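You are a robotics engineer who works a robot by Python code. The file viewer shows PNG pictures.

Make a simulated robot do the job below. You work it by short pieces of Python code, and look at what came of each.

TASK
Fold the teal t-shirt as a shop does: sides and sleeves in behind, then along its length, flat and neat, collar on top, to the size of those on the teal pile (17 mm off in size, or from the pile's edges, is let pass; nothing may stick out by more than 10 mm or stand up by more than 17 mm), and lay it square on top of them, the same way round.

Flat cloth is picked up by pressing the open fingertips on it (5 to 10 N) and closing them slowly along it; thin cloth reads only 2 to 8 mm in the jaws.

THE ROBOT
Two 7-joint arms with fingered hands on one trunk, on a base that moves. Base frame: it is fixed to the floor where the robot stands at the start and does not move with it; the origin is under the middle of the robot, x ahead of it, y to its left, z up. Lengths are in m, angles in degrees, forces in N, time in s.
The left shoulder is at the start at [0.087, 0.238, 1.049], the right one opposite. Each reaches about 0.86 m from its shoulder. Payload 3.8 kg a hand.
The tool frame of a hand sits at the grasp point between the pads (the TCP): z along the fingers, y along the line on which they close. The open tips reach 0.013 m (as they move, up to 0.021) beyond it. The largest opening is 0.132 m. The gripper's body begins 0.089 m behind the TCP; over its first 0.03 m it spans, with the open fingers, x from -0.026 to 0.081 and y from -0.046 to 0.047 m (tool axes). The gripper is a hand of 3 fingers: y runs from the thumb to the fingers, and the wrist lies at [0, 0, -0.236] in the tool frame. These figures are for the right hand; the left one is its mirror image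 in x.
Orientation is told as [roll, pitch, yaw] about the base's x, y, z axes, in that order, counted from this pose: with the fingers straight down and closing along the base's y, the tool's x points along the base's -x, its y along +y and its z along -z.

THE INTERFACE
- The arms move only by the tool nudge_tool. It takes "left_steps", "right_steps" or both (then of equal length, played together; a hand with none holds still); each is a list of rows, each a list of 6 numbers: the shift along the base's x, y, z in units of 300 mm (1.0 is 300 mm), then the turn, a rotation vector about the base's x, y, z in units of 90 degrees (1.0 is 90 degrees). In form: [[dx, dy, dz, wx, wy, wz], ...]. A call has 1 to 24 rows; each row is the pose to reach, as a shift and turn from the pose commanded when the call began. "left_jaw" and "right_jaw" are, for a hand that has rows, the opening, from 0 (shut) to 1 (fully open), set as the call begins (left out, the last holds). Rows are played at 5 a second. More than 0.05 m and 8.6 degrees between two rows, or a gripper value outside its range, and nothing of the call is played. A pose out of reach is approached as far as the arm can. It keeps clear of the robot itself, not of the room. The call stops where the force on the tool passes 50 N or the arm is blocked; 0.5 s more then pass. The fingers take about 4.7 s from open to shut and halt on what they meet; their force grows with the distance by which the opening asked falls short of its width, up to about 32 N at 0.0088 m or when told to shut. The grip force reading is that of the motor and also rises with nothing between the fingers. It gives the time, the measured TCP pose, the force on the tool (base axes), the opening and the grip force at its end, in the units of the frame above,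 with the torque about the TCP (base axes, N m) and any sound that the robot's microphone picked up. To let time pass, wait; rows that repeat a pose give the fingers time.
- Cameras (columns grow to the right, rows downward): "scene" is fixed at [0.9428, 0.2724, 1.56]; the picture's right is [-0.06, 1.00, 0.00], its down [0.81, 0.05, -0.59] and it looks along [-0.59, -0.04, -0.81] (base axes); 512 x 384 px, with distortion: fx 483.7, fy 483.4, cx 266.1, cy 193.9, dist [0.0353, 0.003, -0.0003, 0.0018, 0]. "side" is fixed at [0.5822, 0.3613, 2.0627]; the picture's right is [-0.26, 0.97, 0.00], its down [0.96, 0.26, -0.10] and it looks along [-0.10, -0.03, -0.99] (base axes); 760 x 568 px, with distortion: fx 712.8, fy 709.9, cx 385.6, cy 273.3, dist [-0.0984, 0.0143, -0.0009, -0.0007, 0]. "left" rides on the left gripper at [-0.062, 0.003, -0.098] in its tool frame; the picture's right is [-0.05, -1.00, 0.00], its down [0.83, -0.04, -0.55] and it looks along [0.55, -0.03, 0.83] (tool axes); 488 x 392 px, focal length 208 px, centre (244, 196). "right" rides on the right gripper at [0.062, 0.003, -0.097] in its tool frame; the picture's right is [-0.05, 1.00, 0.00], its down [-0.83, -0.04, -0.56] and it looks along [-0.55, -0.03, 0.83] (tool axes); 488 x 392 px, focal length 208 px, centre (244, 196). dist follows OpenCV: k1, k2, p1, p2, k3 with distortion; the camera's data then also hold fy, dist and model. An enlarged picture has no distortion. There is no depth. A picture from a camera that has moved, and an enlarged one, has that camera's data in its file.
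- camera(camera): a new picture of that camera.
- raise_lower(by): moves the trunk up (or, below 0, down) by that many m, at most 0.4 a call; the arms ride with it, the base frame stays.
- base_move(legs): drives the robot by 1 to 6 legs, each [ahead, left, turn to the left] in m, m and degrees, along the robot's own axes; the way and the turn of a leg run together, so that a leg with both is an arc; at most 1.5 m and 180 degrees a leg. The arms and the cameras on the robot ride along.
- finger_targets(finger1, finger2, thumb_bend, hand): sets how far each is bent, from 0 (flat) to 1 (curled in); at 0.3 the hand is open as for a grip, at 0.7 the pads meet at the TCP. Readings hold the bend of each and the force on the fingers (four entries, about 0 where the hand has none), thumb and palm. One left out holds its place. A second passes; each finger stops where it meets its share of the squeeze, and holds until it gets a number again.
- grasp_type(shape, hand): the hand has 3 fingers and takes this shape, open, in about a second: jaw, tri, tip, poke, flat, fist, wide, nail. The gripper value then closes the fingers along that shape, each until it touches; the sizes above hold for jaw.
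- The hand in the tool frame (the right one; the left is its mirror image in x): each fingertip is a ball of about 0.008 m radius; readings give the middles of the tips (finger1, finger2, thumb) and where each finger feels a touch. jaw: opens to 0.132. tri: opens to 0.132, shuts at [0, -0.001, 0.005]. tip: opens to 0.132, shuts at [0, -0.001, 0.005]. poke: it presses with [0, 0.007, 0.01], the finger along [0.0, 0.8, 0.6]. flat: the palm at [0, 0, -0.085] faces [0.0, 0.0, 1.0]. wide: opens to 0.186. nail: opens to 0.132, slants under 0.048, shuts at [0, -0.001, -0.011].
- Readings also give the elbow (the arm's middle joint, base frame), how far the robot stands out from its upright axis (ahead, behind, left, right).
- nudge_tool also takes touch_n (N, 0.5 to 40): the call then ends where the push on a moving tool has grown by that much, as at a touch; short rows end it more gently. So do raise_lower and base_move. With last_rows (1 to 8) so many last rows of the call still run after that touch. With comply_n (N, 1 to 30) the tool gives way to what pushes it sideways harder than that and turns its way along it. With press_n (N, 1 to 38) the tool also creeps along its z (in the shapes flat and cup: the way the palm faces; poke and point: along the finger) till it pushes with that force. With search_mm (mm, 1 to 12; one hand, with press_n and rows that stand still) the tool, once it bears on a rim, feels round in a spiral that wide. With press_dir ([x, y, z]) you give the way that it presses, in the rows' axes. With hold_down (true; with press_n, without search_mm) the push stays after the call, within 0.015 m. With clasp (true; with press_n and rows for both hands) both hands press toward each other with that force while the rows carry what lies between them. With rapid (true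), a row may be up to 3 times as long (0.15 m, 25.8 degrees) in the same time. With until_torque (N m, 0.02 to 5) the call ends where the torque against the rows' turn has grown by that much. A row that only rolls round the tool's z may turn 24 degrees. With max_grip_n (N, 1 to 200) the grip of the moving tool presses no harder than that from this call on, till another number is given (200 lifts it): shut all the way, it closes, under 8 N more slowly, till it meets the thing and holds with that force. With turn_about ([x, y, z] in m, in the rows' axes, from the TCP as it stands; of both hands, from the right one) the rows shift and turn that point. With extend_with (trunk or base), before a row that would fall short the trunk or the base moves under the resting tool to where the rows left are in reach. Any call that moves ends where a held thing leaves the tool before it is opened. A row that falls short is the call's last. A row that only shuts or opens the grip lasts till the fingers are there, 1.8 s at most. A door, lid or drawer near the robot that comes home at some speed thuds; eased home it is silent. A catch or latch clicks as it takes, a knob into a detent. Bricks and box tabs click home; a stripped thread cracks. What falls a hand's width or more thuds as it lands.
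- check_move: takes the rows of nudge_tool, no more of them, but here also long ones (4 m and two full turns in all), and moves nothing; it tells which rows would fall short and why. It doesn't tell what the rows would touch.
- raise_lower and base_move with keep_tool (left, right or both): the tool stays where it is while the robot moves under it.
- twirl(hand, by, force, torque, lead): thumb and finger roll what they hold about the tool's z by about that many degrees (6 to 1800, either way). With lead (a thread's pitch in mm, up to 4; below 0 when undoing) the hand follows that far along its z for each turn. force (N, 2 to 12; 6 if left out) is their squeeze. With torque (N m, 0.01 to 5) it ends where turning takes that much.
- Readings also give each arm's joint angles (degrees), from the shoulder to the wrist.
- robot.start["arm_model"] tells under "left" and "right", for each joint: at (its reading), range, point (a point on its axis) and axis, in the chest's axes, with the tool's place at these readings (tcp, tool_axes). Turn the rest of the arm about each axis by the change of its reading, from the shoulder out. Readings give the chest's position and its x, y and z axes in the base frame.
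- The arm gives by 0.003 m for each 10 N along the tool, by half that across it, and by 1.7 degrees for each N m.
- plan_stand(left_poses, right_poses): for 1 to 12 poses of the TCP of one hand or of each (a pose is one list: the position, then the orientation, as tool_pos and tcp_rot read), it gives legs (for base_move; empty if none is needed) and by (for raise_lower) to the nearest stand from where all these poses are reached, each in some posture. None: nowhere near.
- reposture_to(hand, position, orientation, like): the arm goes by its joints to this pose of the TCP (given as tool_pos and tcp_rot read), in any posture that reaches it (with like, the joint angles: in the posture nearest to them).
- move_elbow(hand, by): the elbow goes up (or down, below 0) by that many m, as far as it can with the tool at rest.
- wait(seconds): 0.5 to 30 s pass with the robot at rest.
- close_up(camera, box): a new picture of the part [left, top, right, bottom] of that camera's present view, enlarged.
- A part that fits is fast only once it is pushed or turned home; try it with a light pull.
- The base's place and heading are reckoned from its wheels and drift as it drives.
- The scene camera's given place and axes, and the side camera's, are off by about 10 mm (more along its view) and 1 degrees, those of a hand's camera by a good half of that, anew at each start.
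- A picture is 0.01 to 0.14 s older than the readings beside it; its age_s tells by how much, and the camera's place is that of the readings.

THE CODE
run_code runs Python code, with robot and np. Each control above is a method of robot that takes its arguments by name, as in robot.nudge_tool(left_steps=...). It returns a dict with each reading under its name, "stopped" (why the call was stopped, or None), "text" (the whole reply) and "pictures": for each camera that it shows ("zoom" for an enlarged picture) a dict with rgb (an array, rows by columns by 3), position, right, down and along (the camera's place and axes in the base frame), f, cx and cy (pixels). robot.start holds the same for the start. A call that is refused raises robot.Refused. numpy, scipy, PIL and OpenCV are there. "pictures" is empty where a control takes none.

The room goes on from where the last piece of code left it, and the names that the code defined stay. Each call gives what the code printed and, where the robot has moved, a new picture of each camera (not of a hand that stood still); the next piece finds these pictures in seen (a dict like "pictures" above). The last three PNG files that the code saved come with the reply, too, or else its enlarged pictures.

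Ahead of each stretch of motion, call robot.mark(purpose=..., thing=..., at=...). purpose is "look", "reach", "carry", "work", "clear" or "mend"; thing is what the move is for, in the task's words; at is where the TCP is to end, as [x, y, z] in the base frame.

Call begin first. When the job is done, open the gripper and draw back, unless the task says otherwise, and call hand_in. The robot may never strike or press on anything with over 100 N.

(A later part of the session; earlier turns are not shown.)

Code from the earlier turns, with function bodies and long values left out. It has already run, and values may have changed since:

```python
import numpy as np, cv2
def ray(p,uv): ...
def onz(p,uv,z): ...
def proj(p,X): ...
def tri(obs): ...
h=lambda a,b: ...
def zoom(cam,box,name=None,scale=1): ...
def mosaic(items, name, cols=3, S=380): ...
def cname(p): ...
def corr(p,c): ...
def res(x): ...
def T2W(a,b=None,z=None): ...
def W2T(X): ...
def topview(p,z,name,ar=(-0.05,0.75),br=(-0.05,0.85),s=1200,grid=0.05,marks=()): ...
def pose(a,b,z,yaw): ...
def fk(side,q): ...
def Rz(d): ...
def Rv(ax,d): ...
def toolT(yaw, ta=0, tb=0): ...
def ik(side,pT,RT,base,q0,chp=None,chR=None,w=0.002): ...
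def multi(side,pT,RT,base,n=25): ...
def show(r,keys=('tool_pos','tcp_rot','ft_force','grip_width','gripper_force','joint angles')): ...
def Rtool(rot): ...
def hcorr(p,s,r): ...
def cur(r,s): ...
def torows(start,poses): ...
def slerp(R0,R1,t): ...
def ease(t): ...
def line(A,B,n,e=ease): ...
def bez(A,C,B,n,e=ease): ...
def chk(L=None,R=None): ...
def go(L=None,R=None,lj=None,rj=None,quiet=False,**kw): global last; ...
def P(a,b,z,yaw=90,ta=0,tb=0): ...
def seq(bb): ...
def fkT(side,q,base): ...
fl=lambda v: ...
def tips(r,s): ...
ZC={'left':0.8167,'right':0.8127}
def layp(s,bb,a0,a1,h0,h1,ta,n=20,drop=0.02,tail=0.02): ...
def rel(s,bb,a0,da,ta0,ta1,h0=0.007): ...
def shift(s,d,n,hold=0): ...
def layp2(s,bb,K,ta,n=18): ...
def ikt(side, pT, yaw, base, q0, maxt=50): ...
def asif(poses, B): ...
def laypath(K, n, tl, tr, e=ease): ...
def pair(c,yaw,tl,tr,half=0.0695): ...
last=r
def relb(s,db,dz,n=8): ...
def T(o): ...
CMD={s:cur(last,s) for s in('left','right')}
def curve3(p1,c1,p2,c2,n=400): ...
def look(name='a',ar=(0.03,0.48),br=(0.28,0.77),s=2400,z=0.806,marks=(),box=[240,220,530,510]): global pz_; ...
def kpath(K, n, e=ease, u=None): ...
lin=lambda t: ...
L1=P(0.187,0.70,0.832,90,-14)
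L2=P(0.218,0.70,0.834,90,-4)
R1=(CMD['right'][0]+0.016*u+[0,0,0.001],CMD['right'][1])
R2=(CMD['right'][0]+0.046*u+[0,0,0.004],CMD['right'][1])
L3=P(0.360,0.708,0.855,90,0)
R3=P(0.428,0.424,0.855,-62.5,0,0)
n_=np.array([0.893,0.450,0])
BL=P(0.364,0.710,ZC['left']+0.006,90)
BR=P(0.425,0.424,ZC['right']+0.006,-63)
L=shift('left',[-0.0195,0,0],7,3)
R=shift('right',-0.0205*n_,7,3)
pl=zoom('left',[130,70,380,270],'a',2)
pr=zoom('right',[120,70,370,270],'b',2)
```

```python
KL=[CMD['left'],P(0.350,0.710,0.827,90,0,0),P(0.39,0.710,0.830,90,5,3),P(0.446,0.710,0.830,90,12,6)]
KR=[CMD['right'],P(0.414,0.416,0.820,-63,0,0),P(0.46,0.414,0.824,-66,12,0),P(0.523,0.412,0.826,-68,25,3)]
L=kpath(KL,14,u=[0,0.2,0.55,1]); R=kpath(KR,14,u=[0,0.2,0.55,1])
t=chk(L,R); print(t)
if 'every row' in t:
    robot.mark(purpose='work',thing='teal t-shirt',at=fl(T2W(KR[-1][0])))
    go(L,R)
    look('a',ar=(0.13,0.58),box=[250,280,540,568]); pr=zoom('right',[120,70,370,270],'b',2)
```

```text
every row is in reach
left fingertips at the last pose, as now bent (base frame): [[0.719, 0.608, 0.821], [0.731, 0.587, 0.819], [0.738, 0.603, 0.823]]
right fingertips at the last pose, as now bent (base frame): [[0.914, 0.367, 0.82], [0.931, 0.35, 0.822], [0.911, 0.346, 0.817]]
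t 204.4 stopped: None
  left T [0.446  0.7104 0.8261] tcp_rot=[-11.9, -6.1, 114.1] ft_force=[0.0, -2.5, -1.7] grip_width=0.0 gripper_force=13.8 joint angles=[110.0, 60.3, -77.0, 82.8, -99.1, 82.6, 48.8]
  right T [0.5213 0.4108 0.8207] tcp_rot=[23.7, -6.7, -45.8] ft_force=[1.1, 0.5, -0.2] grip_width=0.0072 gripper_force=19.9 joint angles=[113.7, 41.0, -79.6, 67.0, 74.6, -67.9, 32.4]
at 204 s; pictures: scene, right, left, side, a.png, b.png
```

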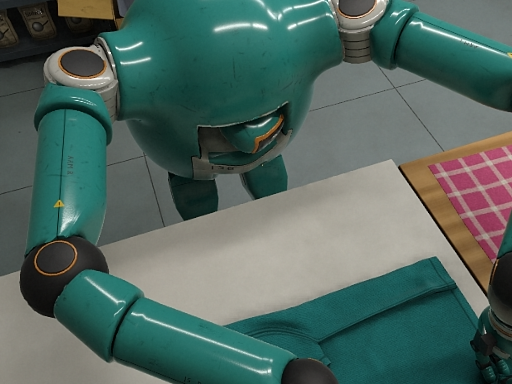

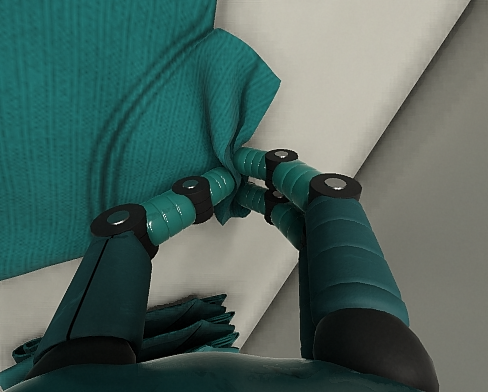

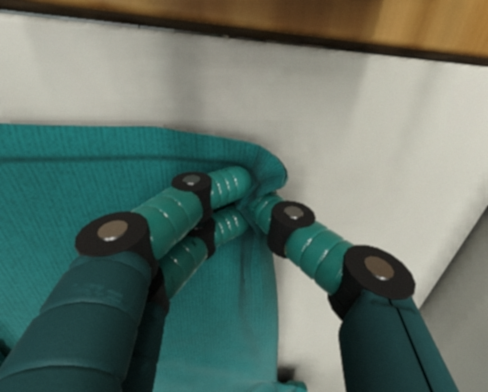

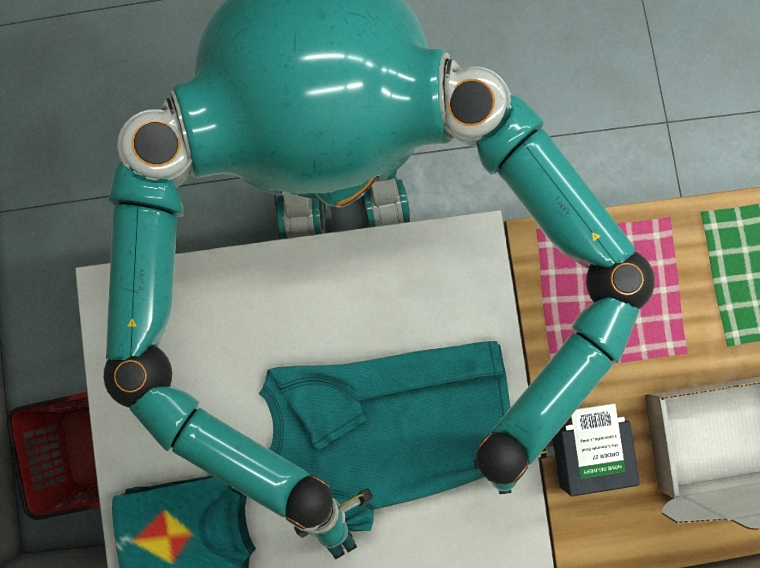

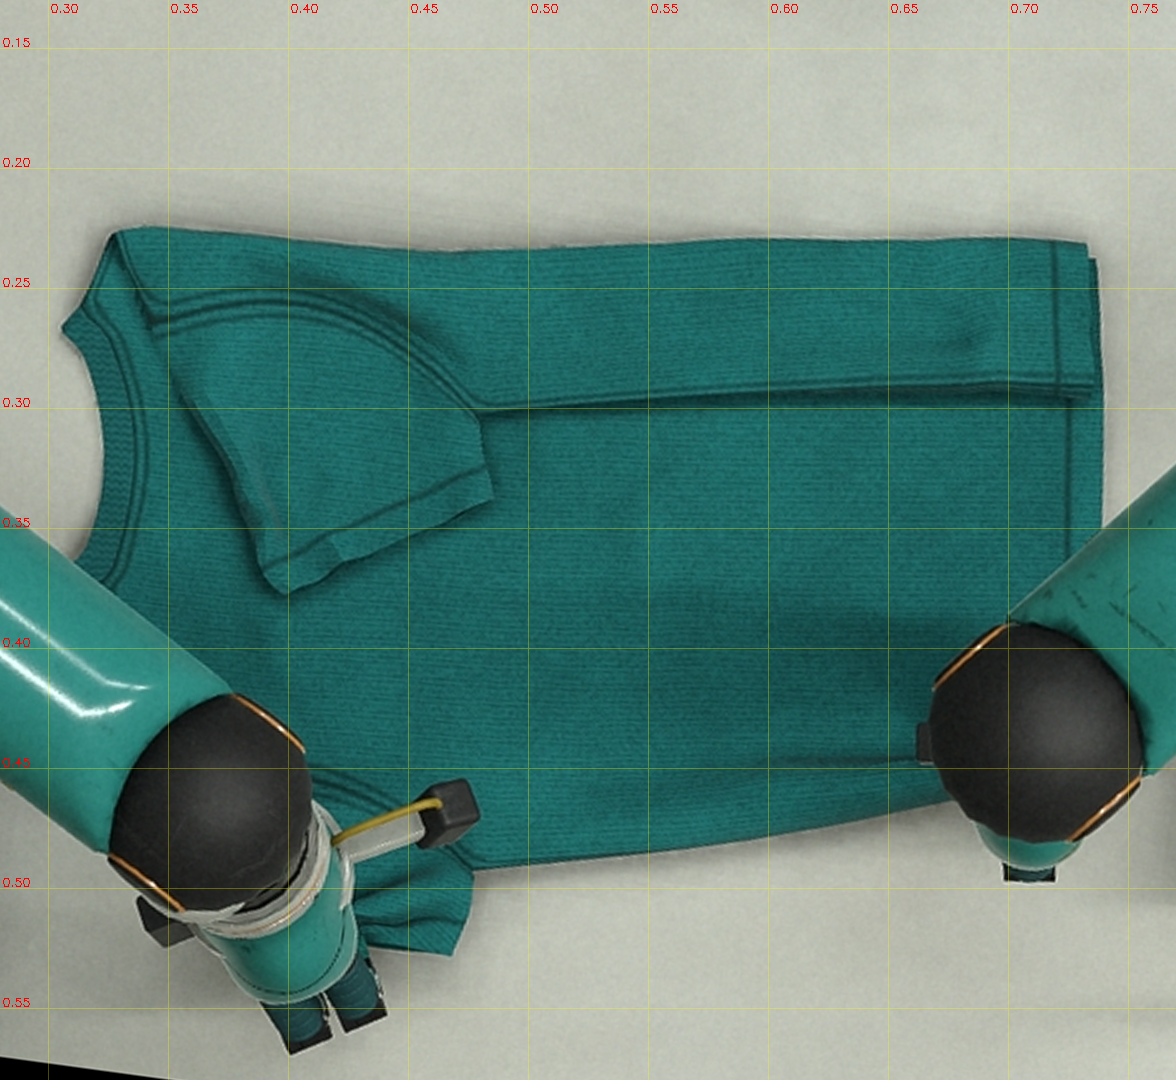

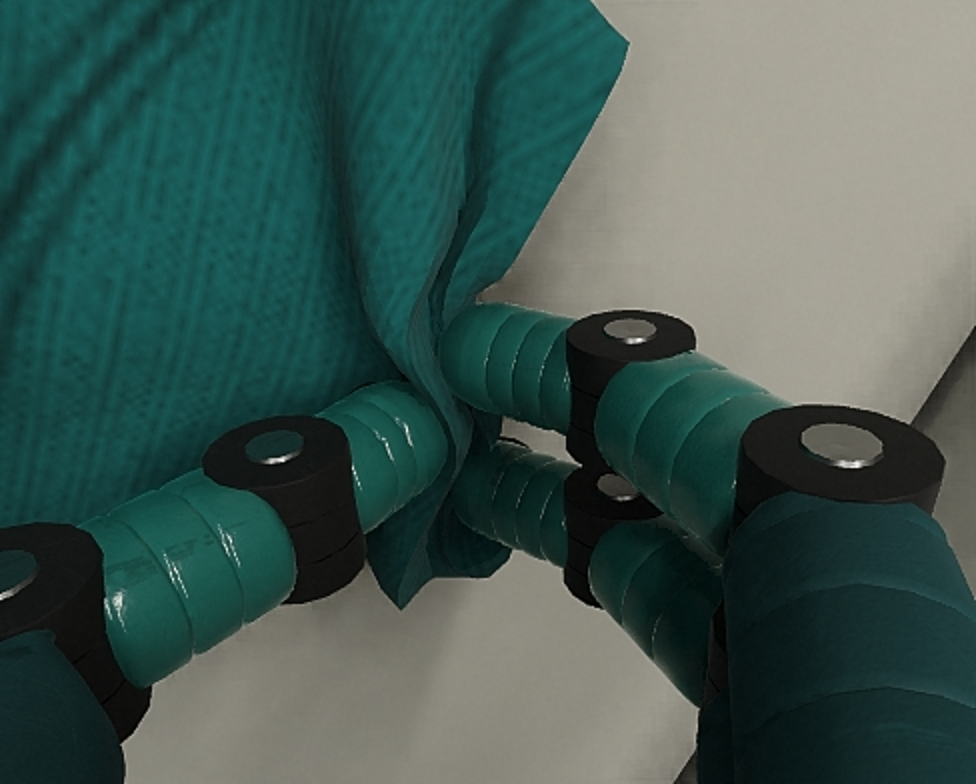

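```python
CMD={s:cur(last,s) for s in('left','right')}
KL=[CMD['left'],P(0.437,0.711,0.835,90,18,4),P(0.426,0.711,0.841,90,25,2),P(0.413,0.711,0.842,90,31,0),P(0.400,0.711,0.840,90,36,0),P(0.390,0.711,0.837,90,40,0)]
KR=[CMD['right'],P(0.494,0.411,0.860,-79,22,2),P(0.450,0.410,0.895,-91,19,0),P(0.392,0.410,0.899,-104,17,0),P(0.345,0.410,0.876,-116,16,0),P(0.320,0.410,0.846,-124,15,0)]
L=kpath(KL,18); R=kpath(KR,18)
t=chk(L,R); print(t)
if 'every row' in t:
    robot.mark(purpose='work',thing='far side and sleeve of the teal t-shirt',at=fl(T2W(KR[-1][0])))
    go(L,R)
    look('a',ar=(0.13,0.58),box=[250,280,540,568]); pr=zoom('right',[90,50,380,280],'b',2); pl=zoom('left',[110,50,400,280],'c',2)
```

```text
every row is in reach
left fingertips at the last pose, as now bent (base frame): [[0.672, 0.588, 0.83], [0.682, 0.566, 0.831], [0.687, 0.581, 0.84]]
right fingertips at the last pose, as now bent (base frame): [[0.741, 0.282, 0.846], [0.737, 0.259, 0.842], [0.723, 0.273, 0.844]]
t 208.4 stopped: None
  left T [0.3902 0.7115 0.8373] tcp_rot=[-40.0, -0.1, 113.0] ft_force=[-0.3, -1.6, -4.2] grip_width=0.0 gripper_force=14.5 joint angles=[99.8, 79.5, -76.0, 123.2, -132.0, 67.1, 79.6]
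  right T [0.3206 0.4097 0.8453] tcp_rot=[12.6, 8.3, -100.2] ft_force=[1.8, 0.7, -0.7] grip_width=0.0065 gripper_force=20.1 joint angles=[113.0, 54.3, -74.8, 111.5, 78.4, -86.0, 117.2]
at 209 s; pictures: scene, right, left, side, a.png, b.png, c.png
```

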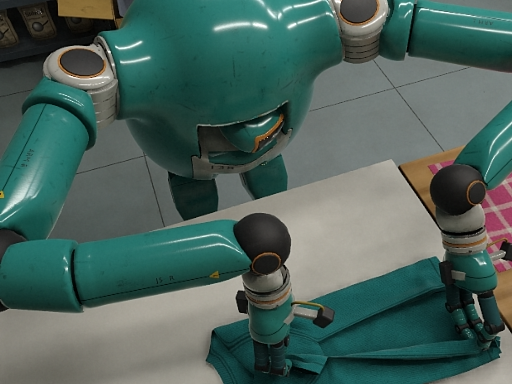

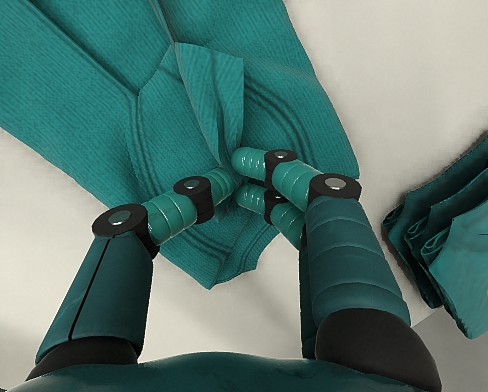

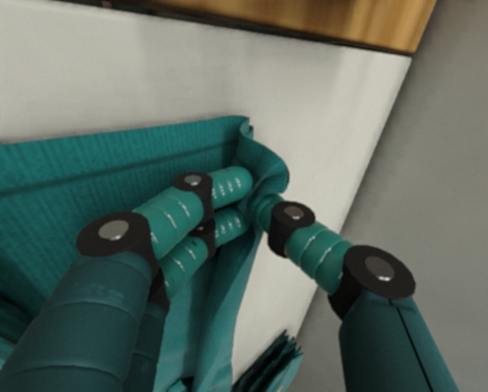

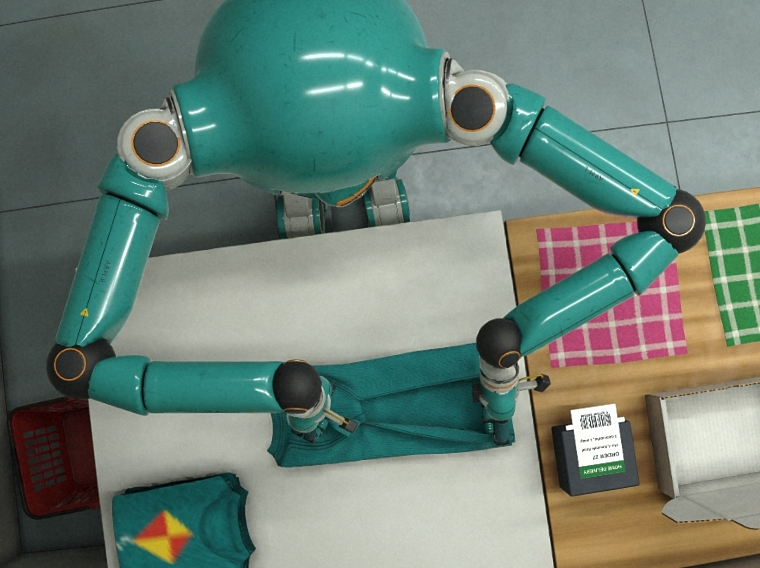

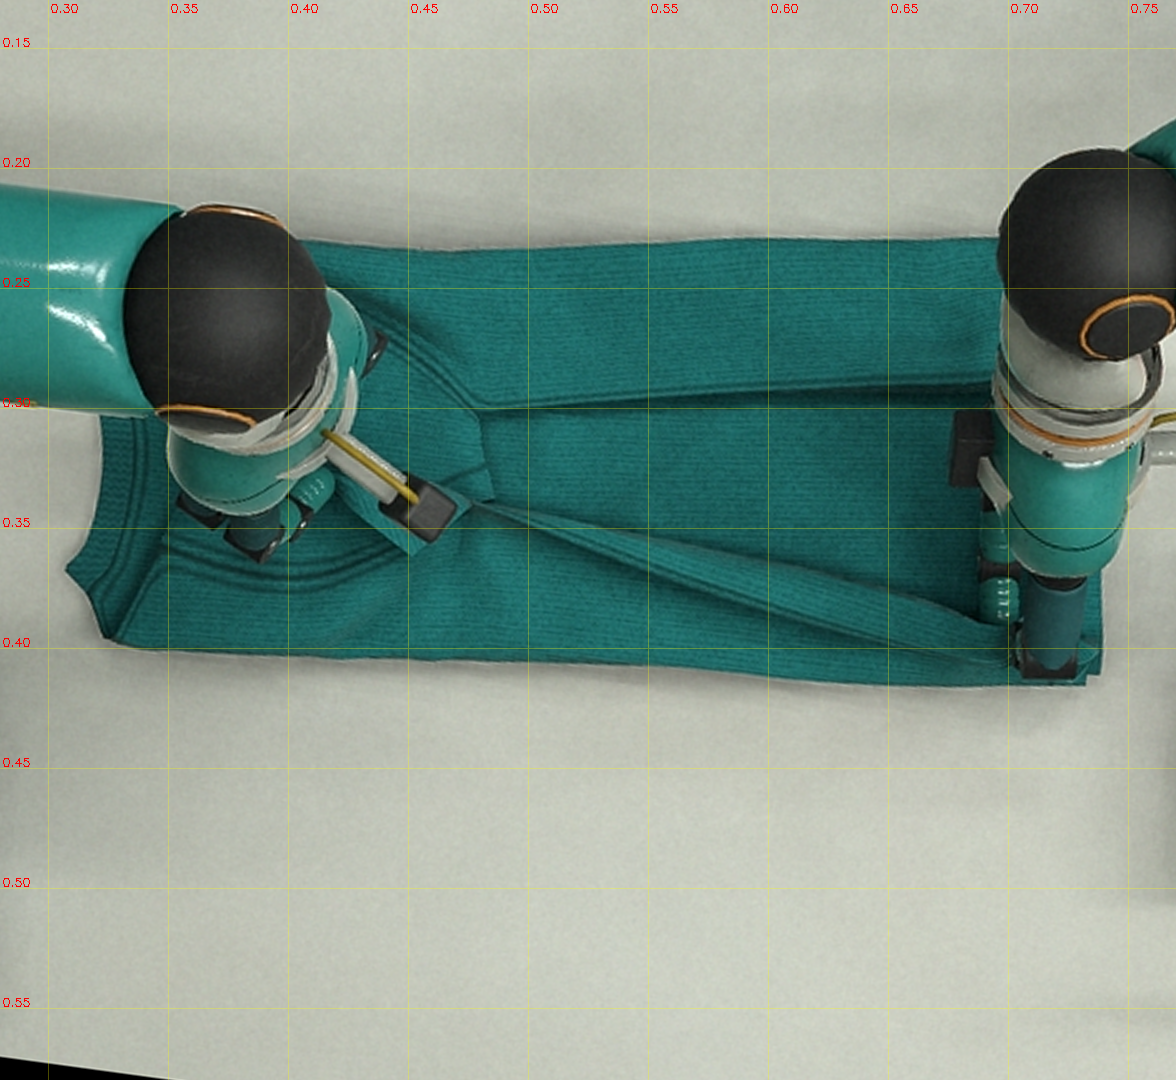

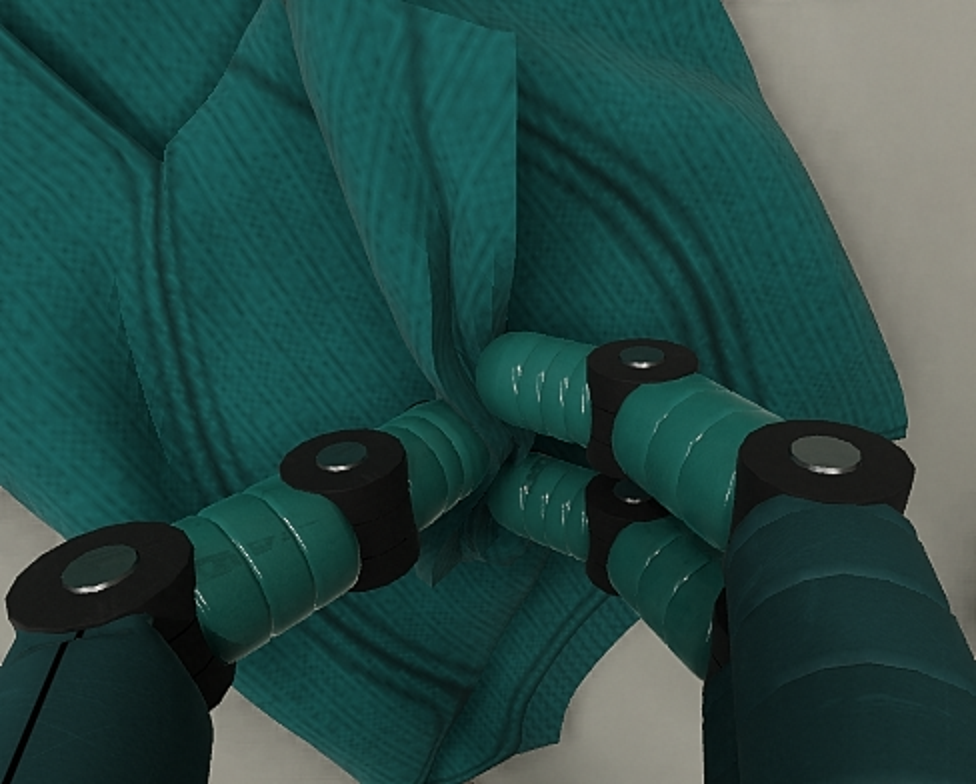

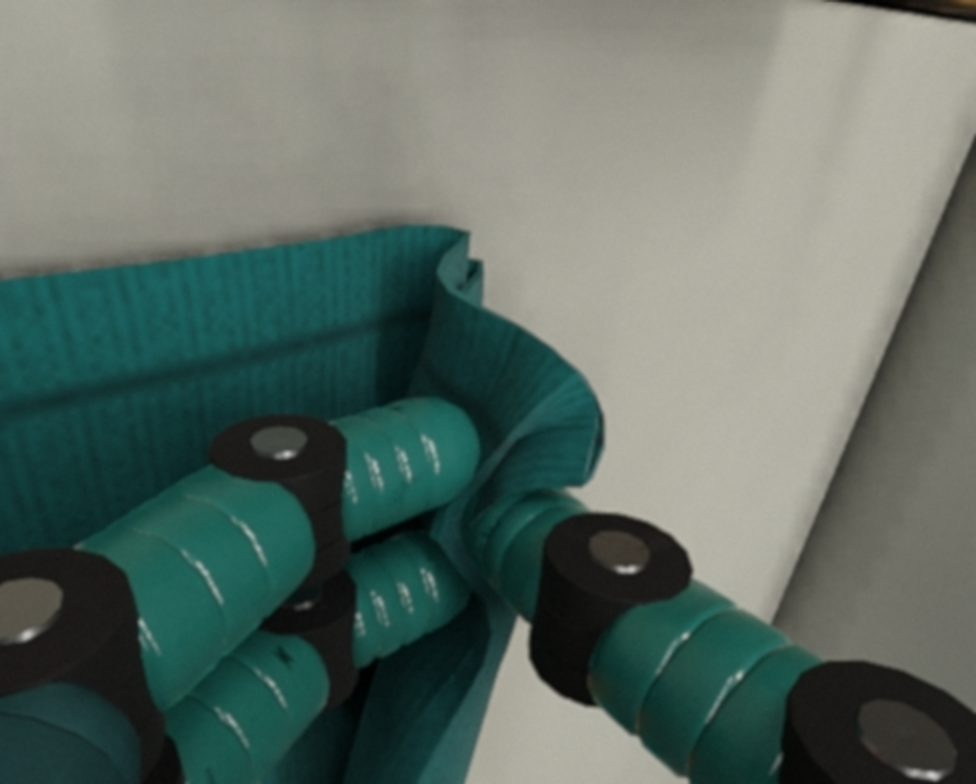

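```python
BL=P(0.374,0.712,0.834,90,32); BR=P(0.323,0.411,0.834,-124,8)
robot.mark(purpose='work',thing='far side and sleeve of the teal t-shirt',at=fl(T2W(BL[0])))
go(line(CMD['left'],BL,5),line(CMD['right'],BR,5))
look('a',ar=(0.13,0.58),box=[250,280,540,568]); ps=zoom('scene',[200,240,512,384],'b',2); pl=zoom('left',[110,50,400,280],'c',2)
```

```text
t 210.0 stopped: None
  left T [0.3737 0.7128 0.8342] tcp_rot=[-32.0, 0.2, 112.8] ft_force=[-0.2, -1.4, -3.5] grip_width=0.0 gripper_force=13.8 joint angles=[101.8, 79.8, -75.3, 121.3, -120.4, 68.7, 73.7]
  right T [0.3231 0.4111 0.8341] tcp_rot=[6.9, 4.8, -100.8] ft_force=[1.4, 0.5, -0.4] grip_width=0.0065 gripper_force=20.1 joint angles=[112.7, 52.6, -75.3, 104.7, 84.6, -85.7, 111.7]
at 210 s; pictures: scene, right, left, side, a.png, b.png, c.png
```

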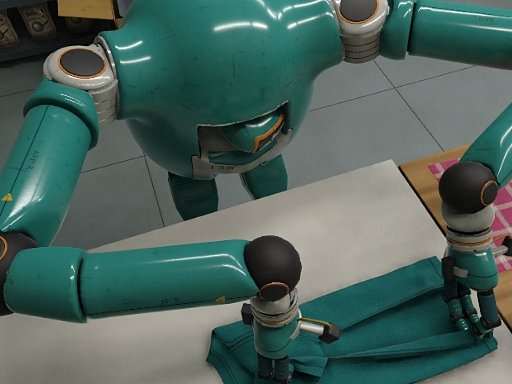

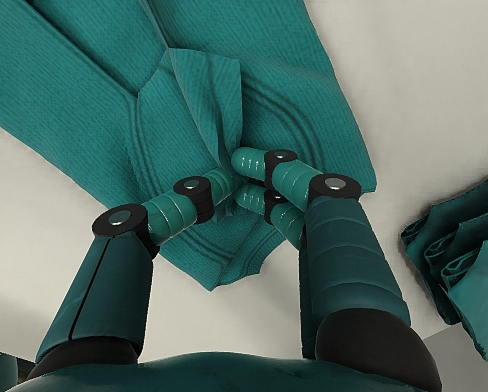

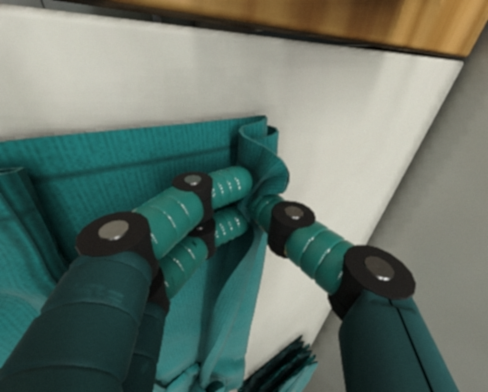

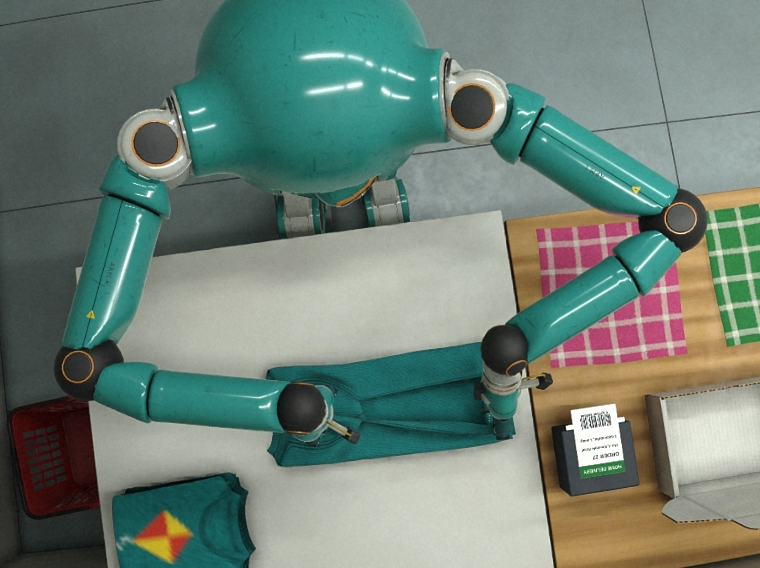

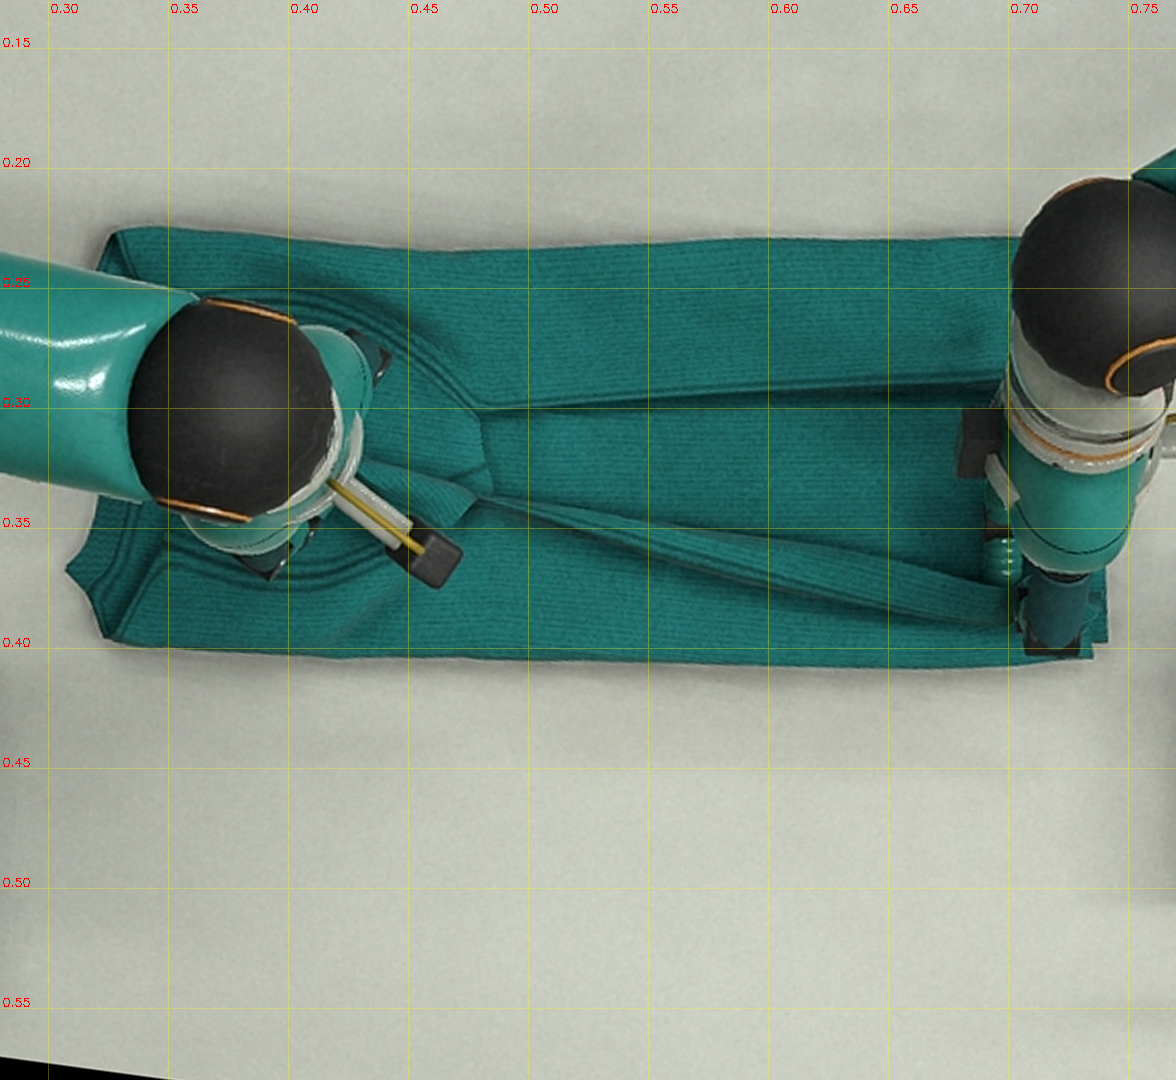

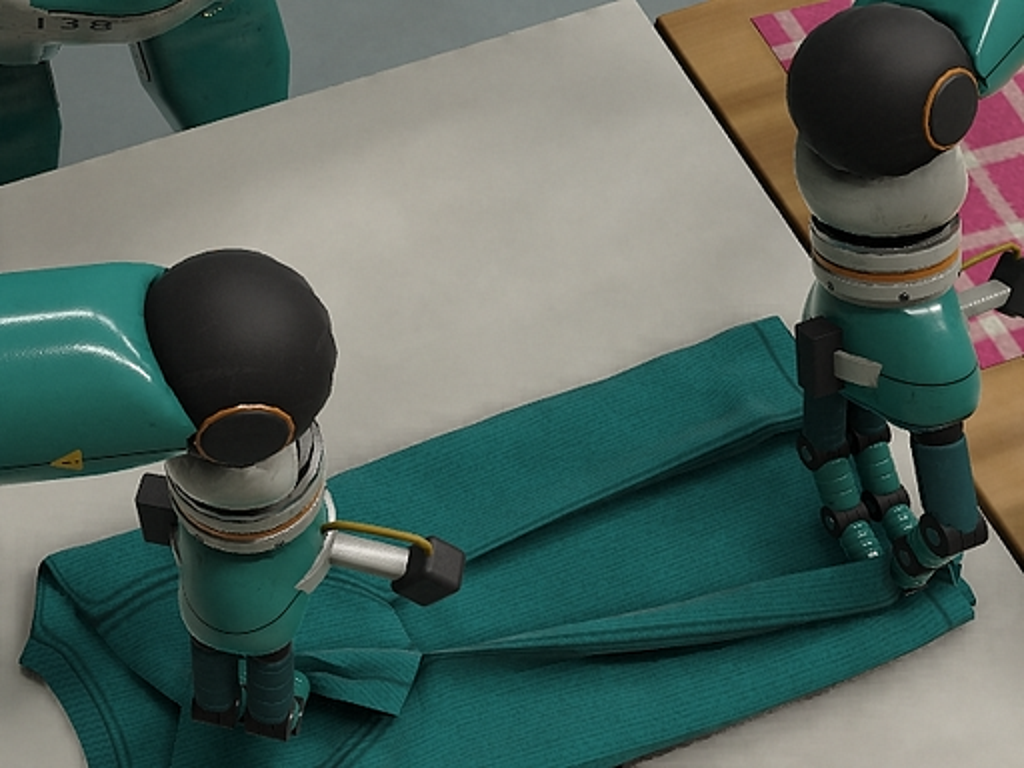

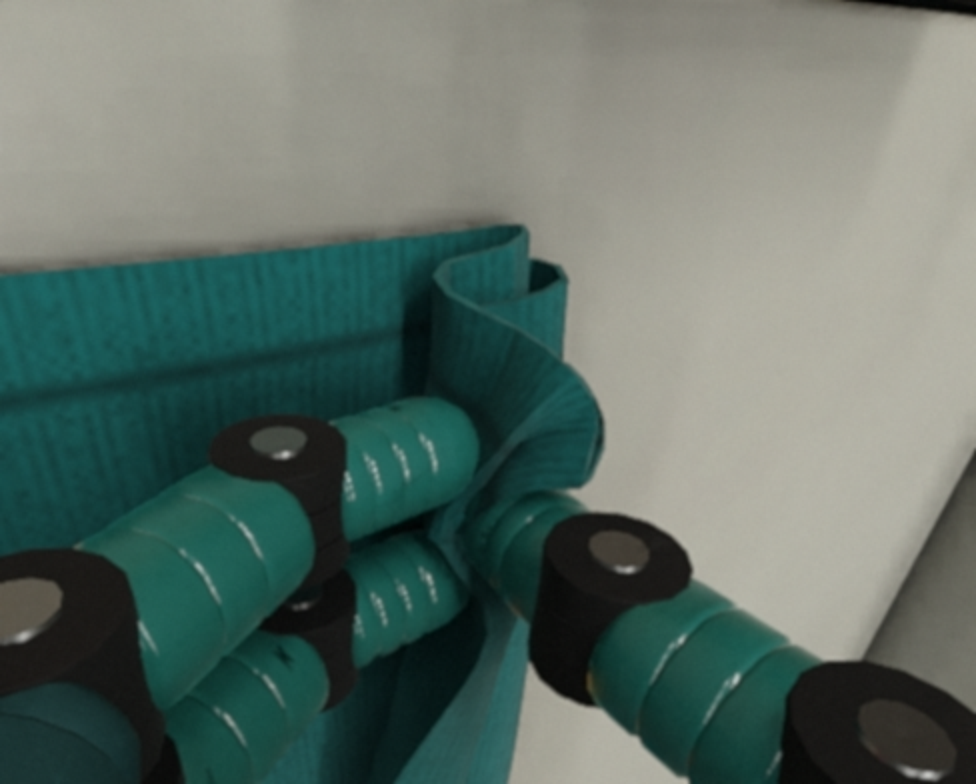

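```python
d=np.array([-0.83,0.56,0])
L1=P(0.366,0.712,0.833,90,0); L2=P(0.320,0.712,0.836,90,-20)
c=CMD['right'][0]; R1=(c+0.011*d,toolT(-124,0,0)); R2=(c+0.058*d+[0,0,0.002],toolT(-124,-12,8))
robot.mark(purpose='clear',thing='far side and sleeve of the teal t-shirt',at=fl(T2W(R2[0])))
L=[CMD['left']]+line(CMD['left'],L1,6,lin)+line(L1,L2,8,lin); R=[CMD['right']]+line(CMD['right'],R1,6,lin)+line(R1,R2,8,lin)
t=chk(L,R); print(t)
if 'every row' in t:
    go(L,R,lj=0.21,rj=0.21)
    look('a',ar=(0.13,0.58),box=[250,280,540,568]); ps=zoom('scene',[200,240,512,384],'b',2); pl=zoom('left',[110,50,400,280],'c',2)
```

```text
every row is in reach
left fingertips at the last pose, as now bent (base frame): [[0.601, 0.559, 0.833], [0.612, 0.537, 0.833], [0.619, 0.554, 0.828]]
right fingertips at the last pose, as now bent (base frame): [[0.684, 0.296, 0.83], [0.679, 0.272, 0.83], [0.668, 0.287, 0.837]]
t 214.1 stopped: None
  left T [0.3199 0.7129 0.836 ] tcp_rot=[20.0, 0.2, 113.0] ft_force=[-0.2, -1.9, 0.5] grip_width=0.0289 gripper_force=0.1 joint angles=[109.9, 63.4, -77.3, 82.1, -71.3, 100.3, 44.1]
  right T [0.2752 0.4435 0.8361] tcp_rot=[-14.2, 0.1, -102.1] ft_force=[0.7, 0.4, -0.5] grip_width=0.027 gripper_force=0.1 joint angles=[109.9, 49.7, -70.5, 96.6, 103.7, -87.5, 106.2]
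at 214 s; pictures: scene, right, left, side, a.png, b.png, c.png
```

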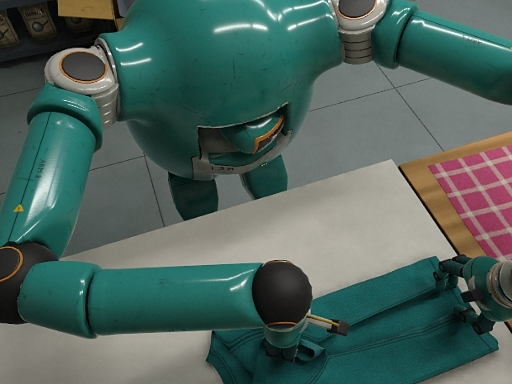

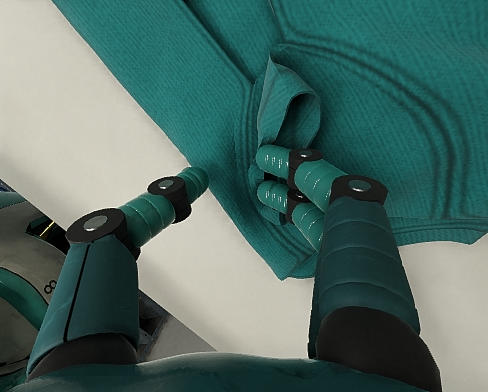

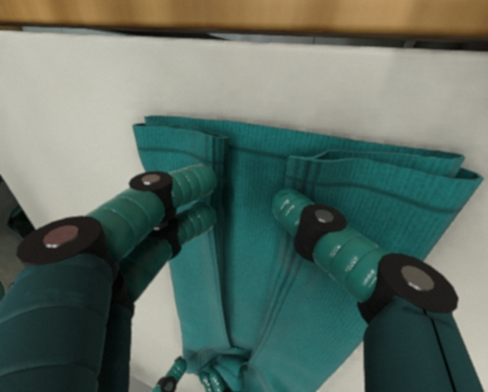

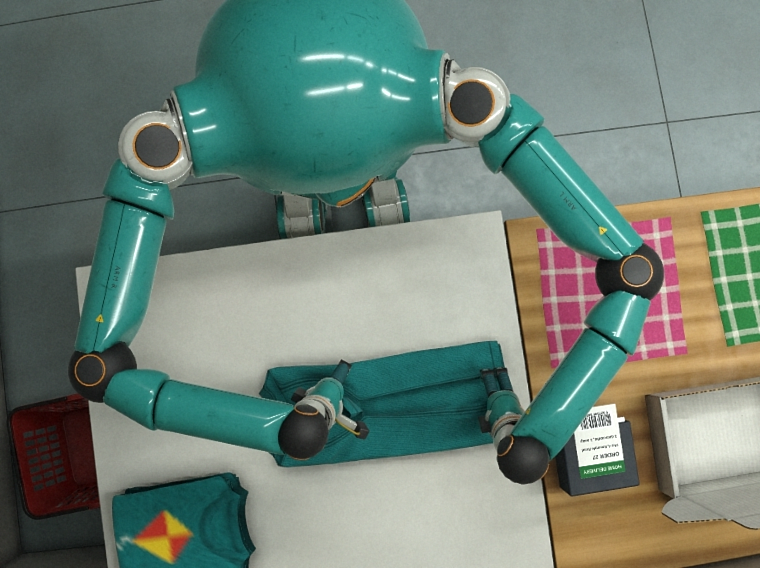

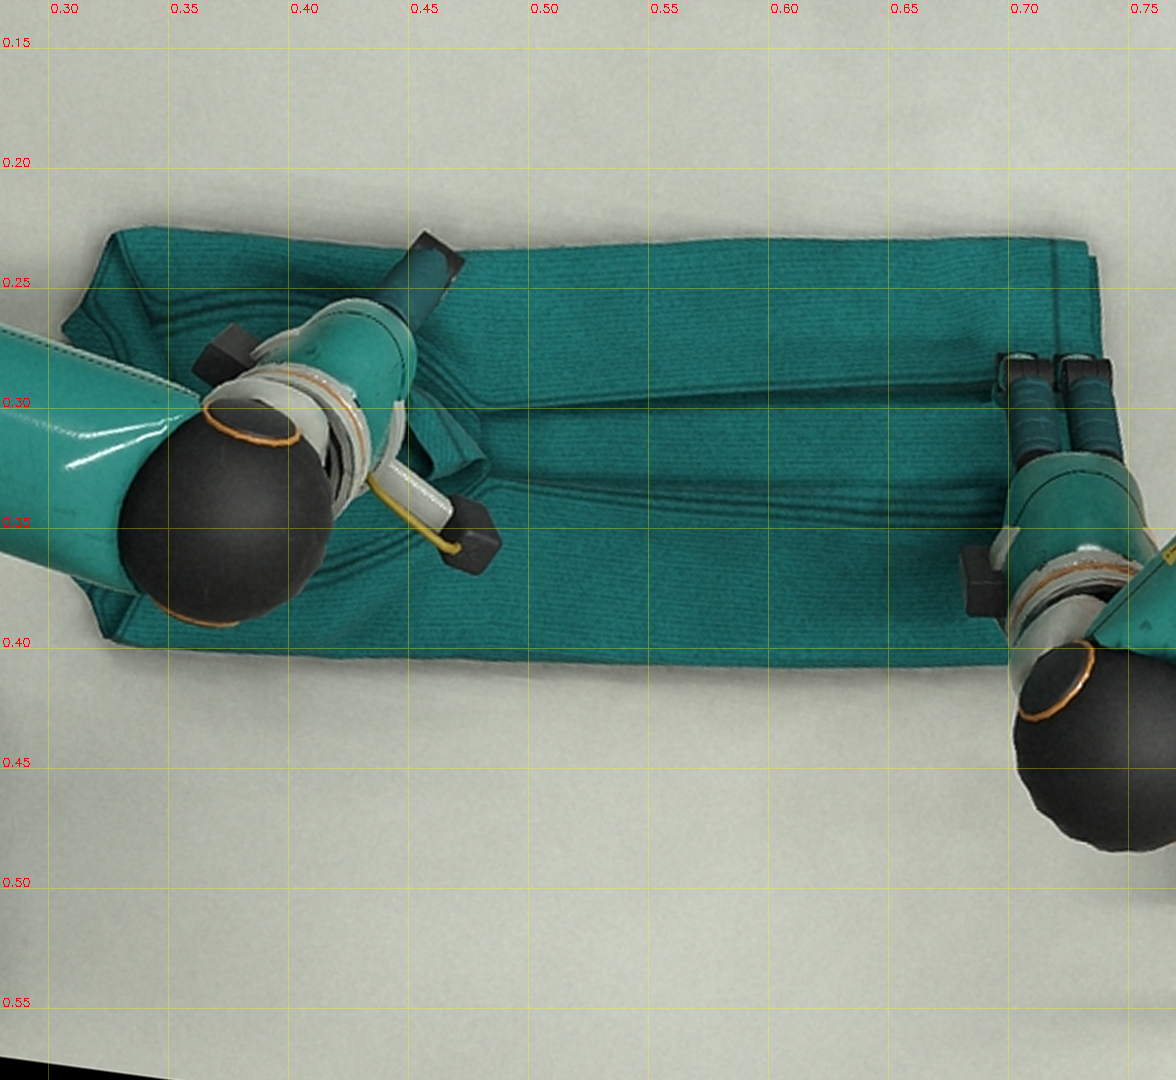

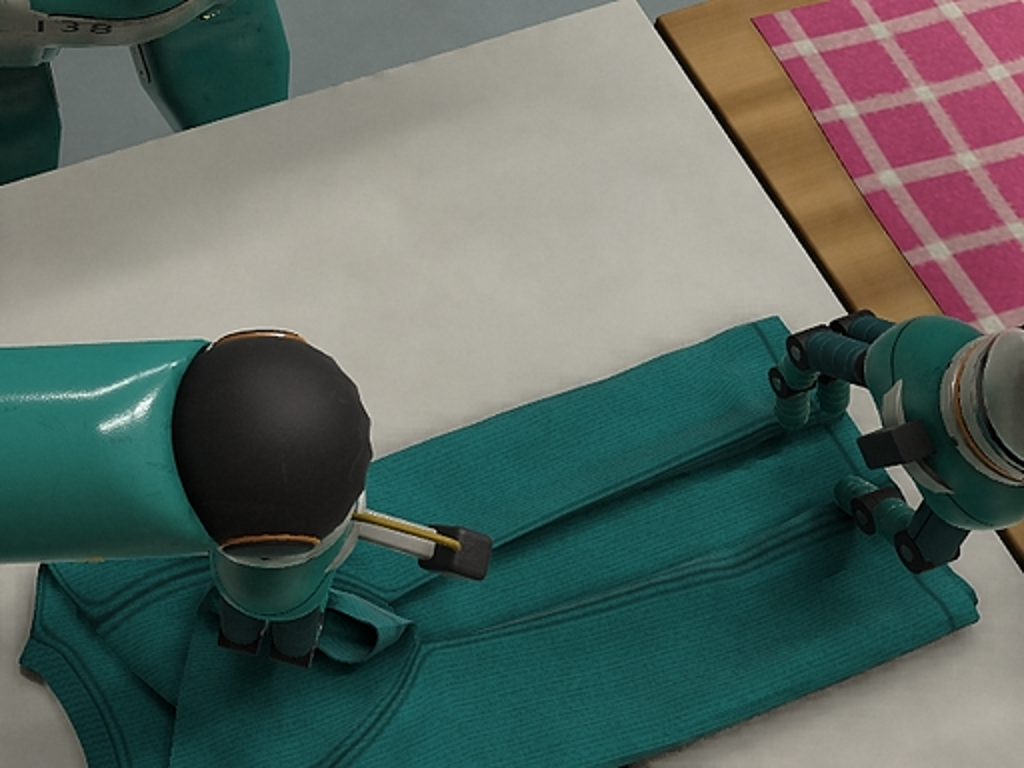

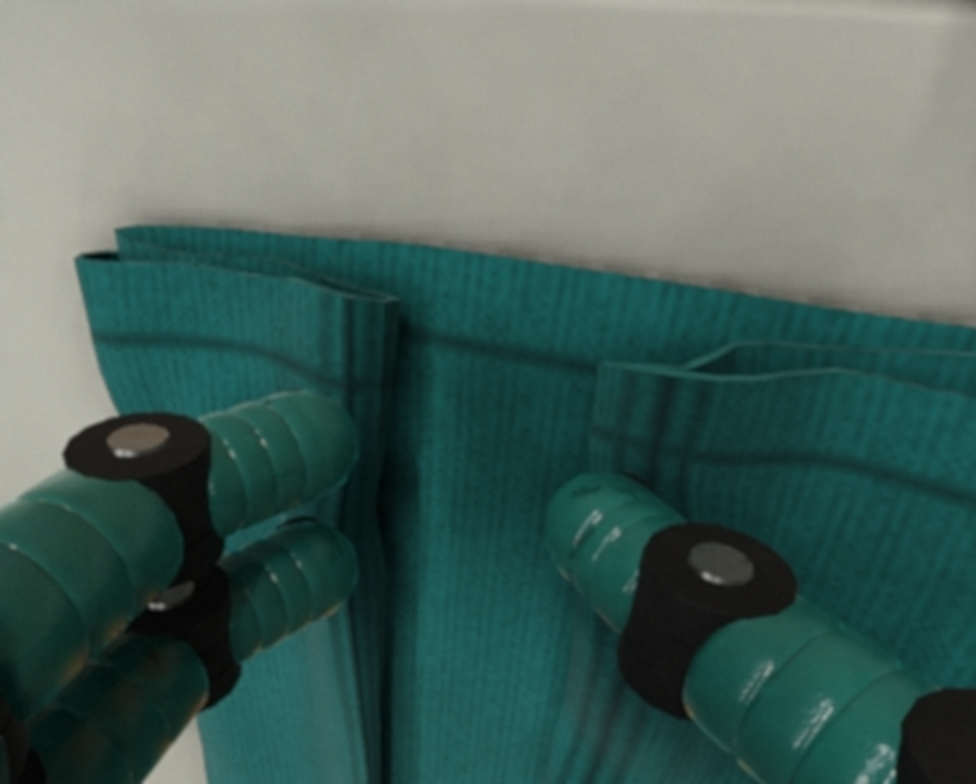

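```python
pr=zoom('right',[190,30,400,260],'a',2); ps=zoom('scene',[245,315,355,384],'b',2)
```

```text
at 214 s; pictures: a.png, b.png
```

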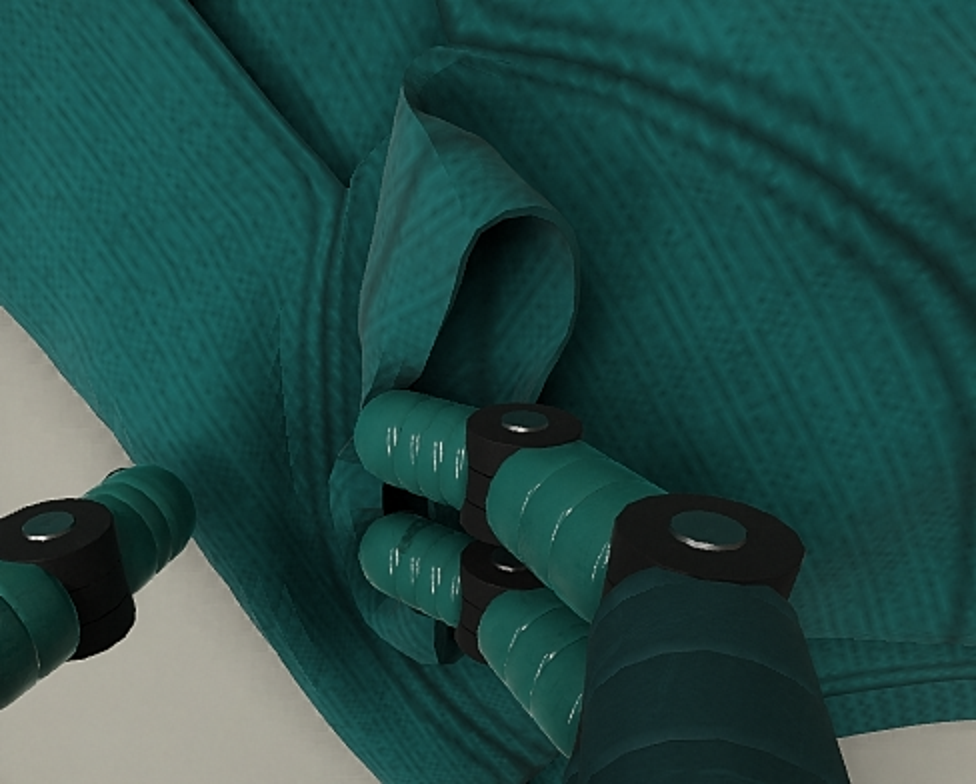

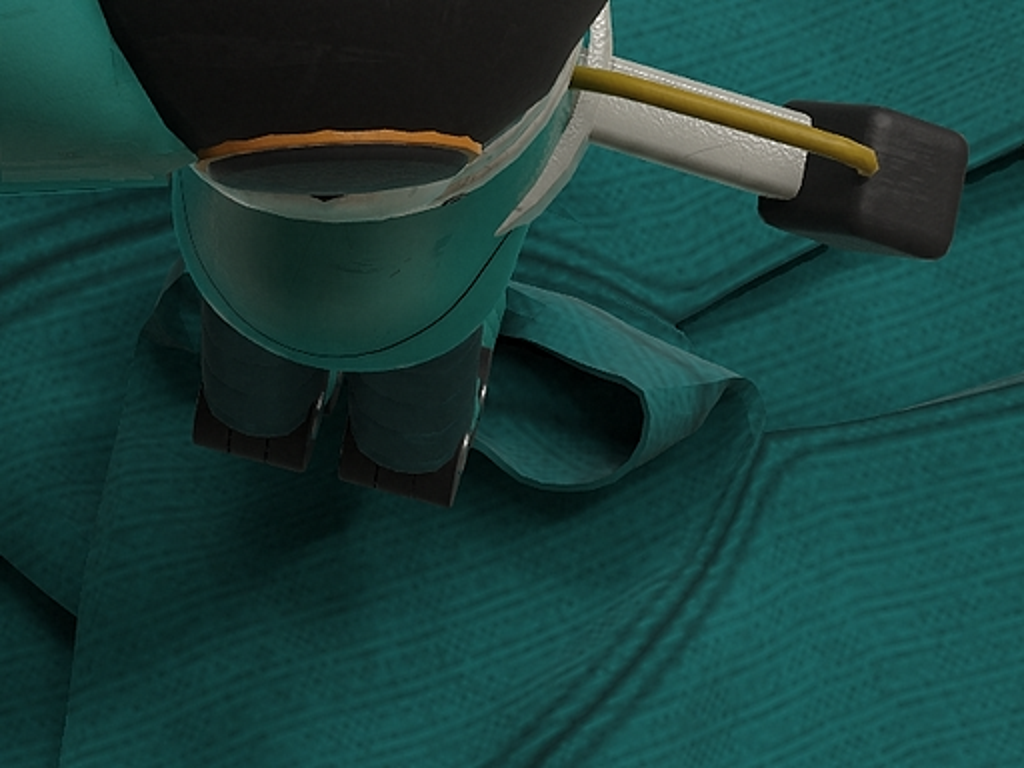

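```python
c=CMD['right'][0]; R1=(c+0.022*d+[0,0,-0.001],CMD['right'][1]); R2=(c+0.030*d+[0,0,0.05],toolT(-115,-5,0))
L2=P(0.32,0.70,0.89,85,-5)
robot.mark(purpose='work',thing='far sleeve of the teal t-shirt',at=fl(T2W(R2[0])))
R=line(CMD['right'],R1,4,lin)+bez(R1,R1[0]+0.008*d+[0,0,0.01],R2,5); L=bez(CMD['left'],[0.315,0.712,0.86],L2,9)
go(L,R)
look('a',ar=(0.13,0.58),box=[250,280,540,568]); ps=zoom('scene',[200,260,400,384],'b',2); pr=zoom('right',[170,80,420,300],'c',2)
```

```text
t 216.5 stopped: None
  left T [0.3198 0.7004 0.8897] tcp_rot=[4.8, 0.4, 108.0] ft_force=[-0.2, -2.0, -0.7] grip_width=0.0289 gripper_force=0.1 joint angles=[114.1, 71.0, -72.9, 98.4, -76.9, 95.1, 49.1]
  right T [0.2499 0.4606 0.8858] tcp_rot=[-4.6, -2.0, -92.3] ft_force=[0.6, 0.2, -0.6] grip_width=0.027 gripper_force=0.0 joint angles=[118.3, 46.0, -70.4, 102.5, 102.0, -94.6, 108.9]
at 217 s; pictures: scene, right, left, side, a.png, b.png, c.png
```

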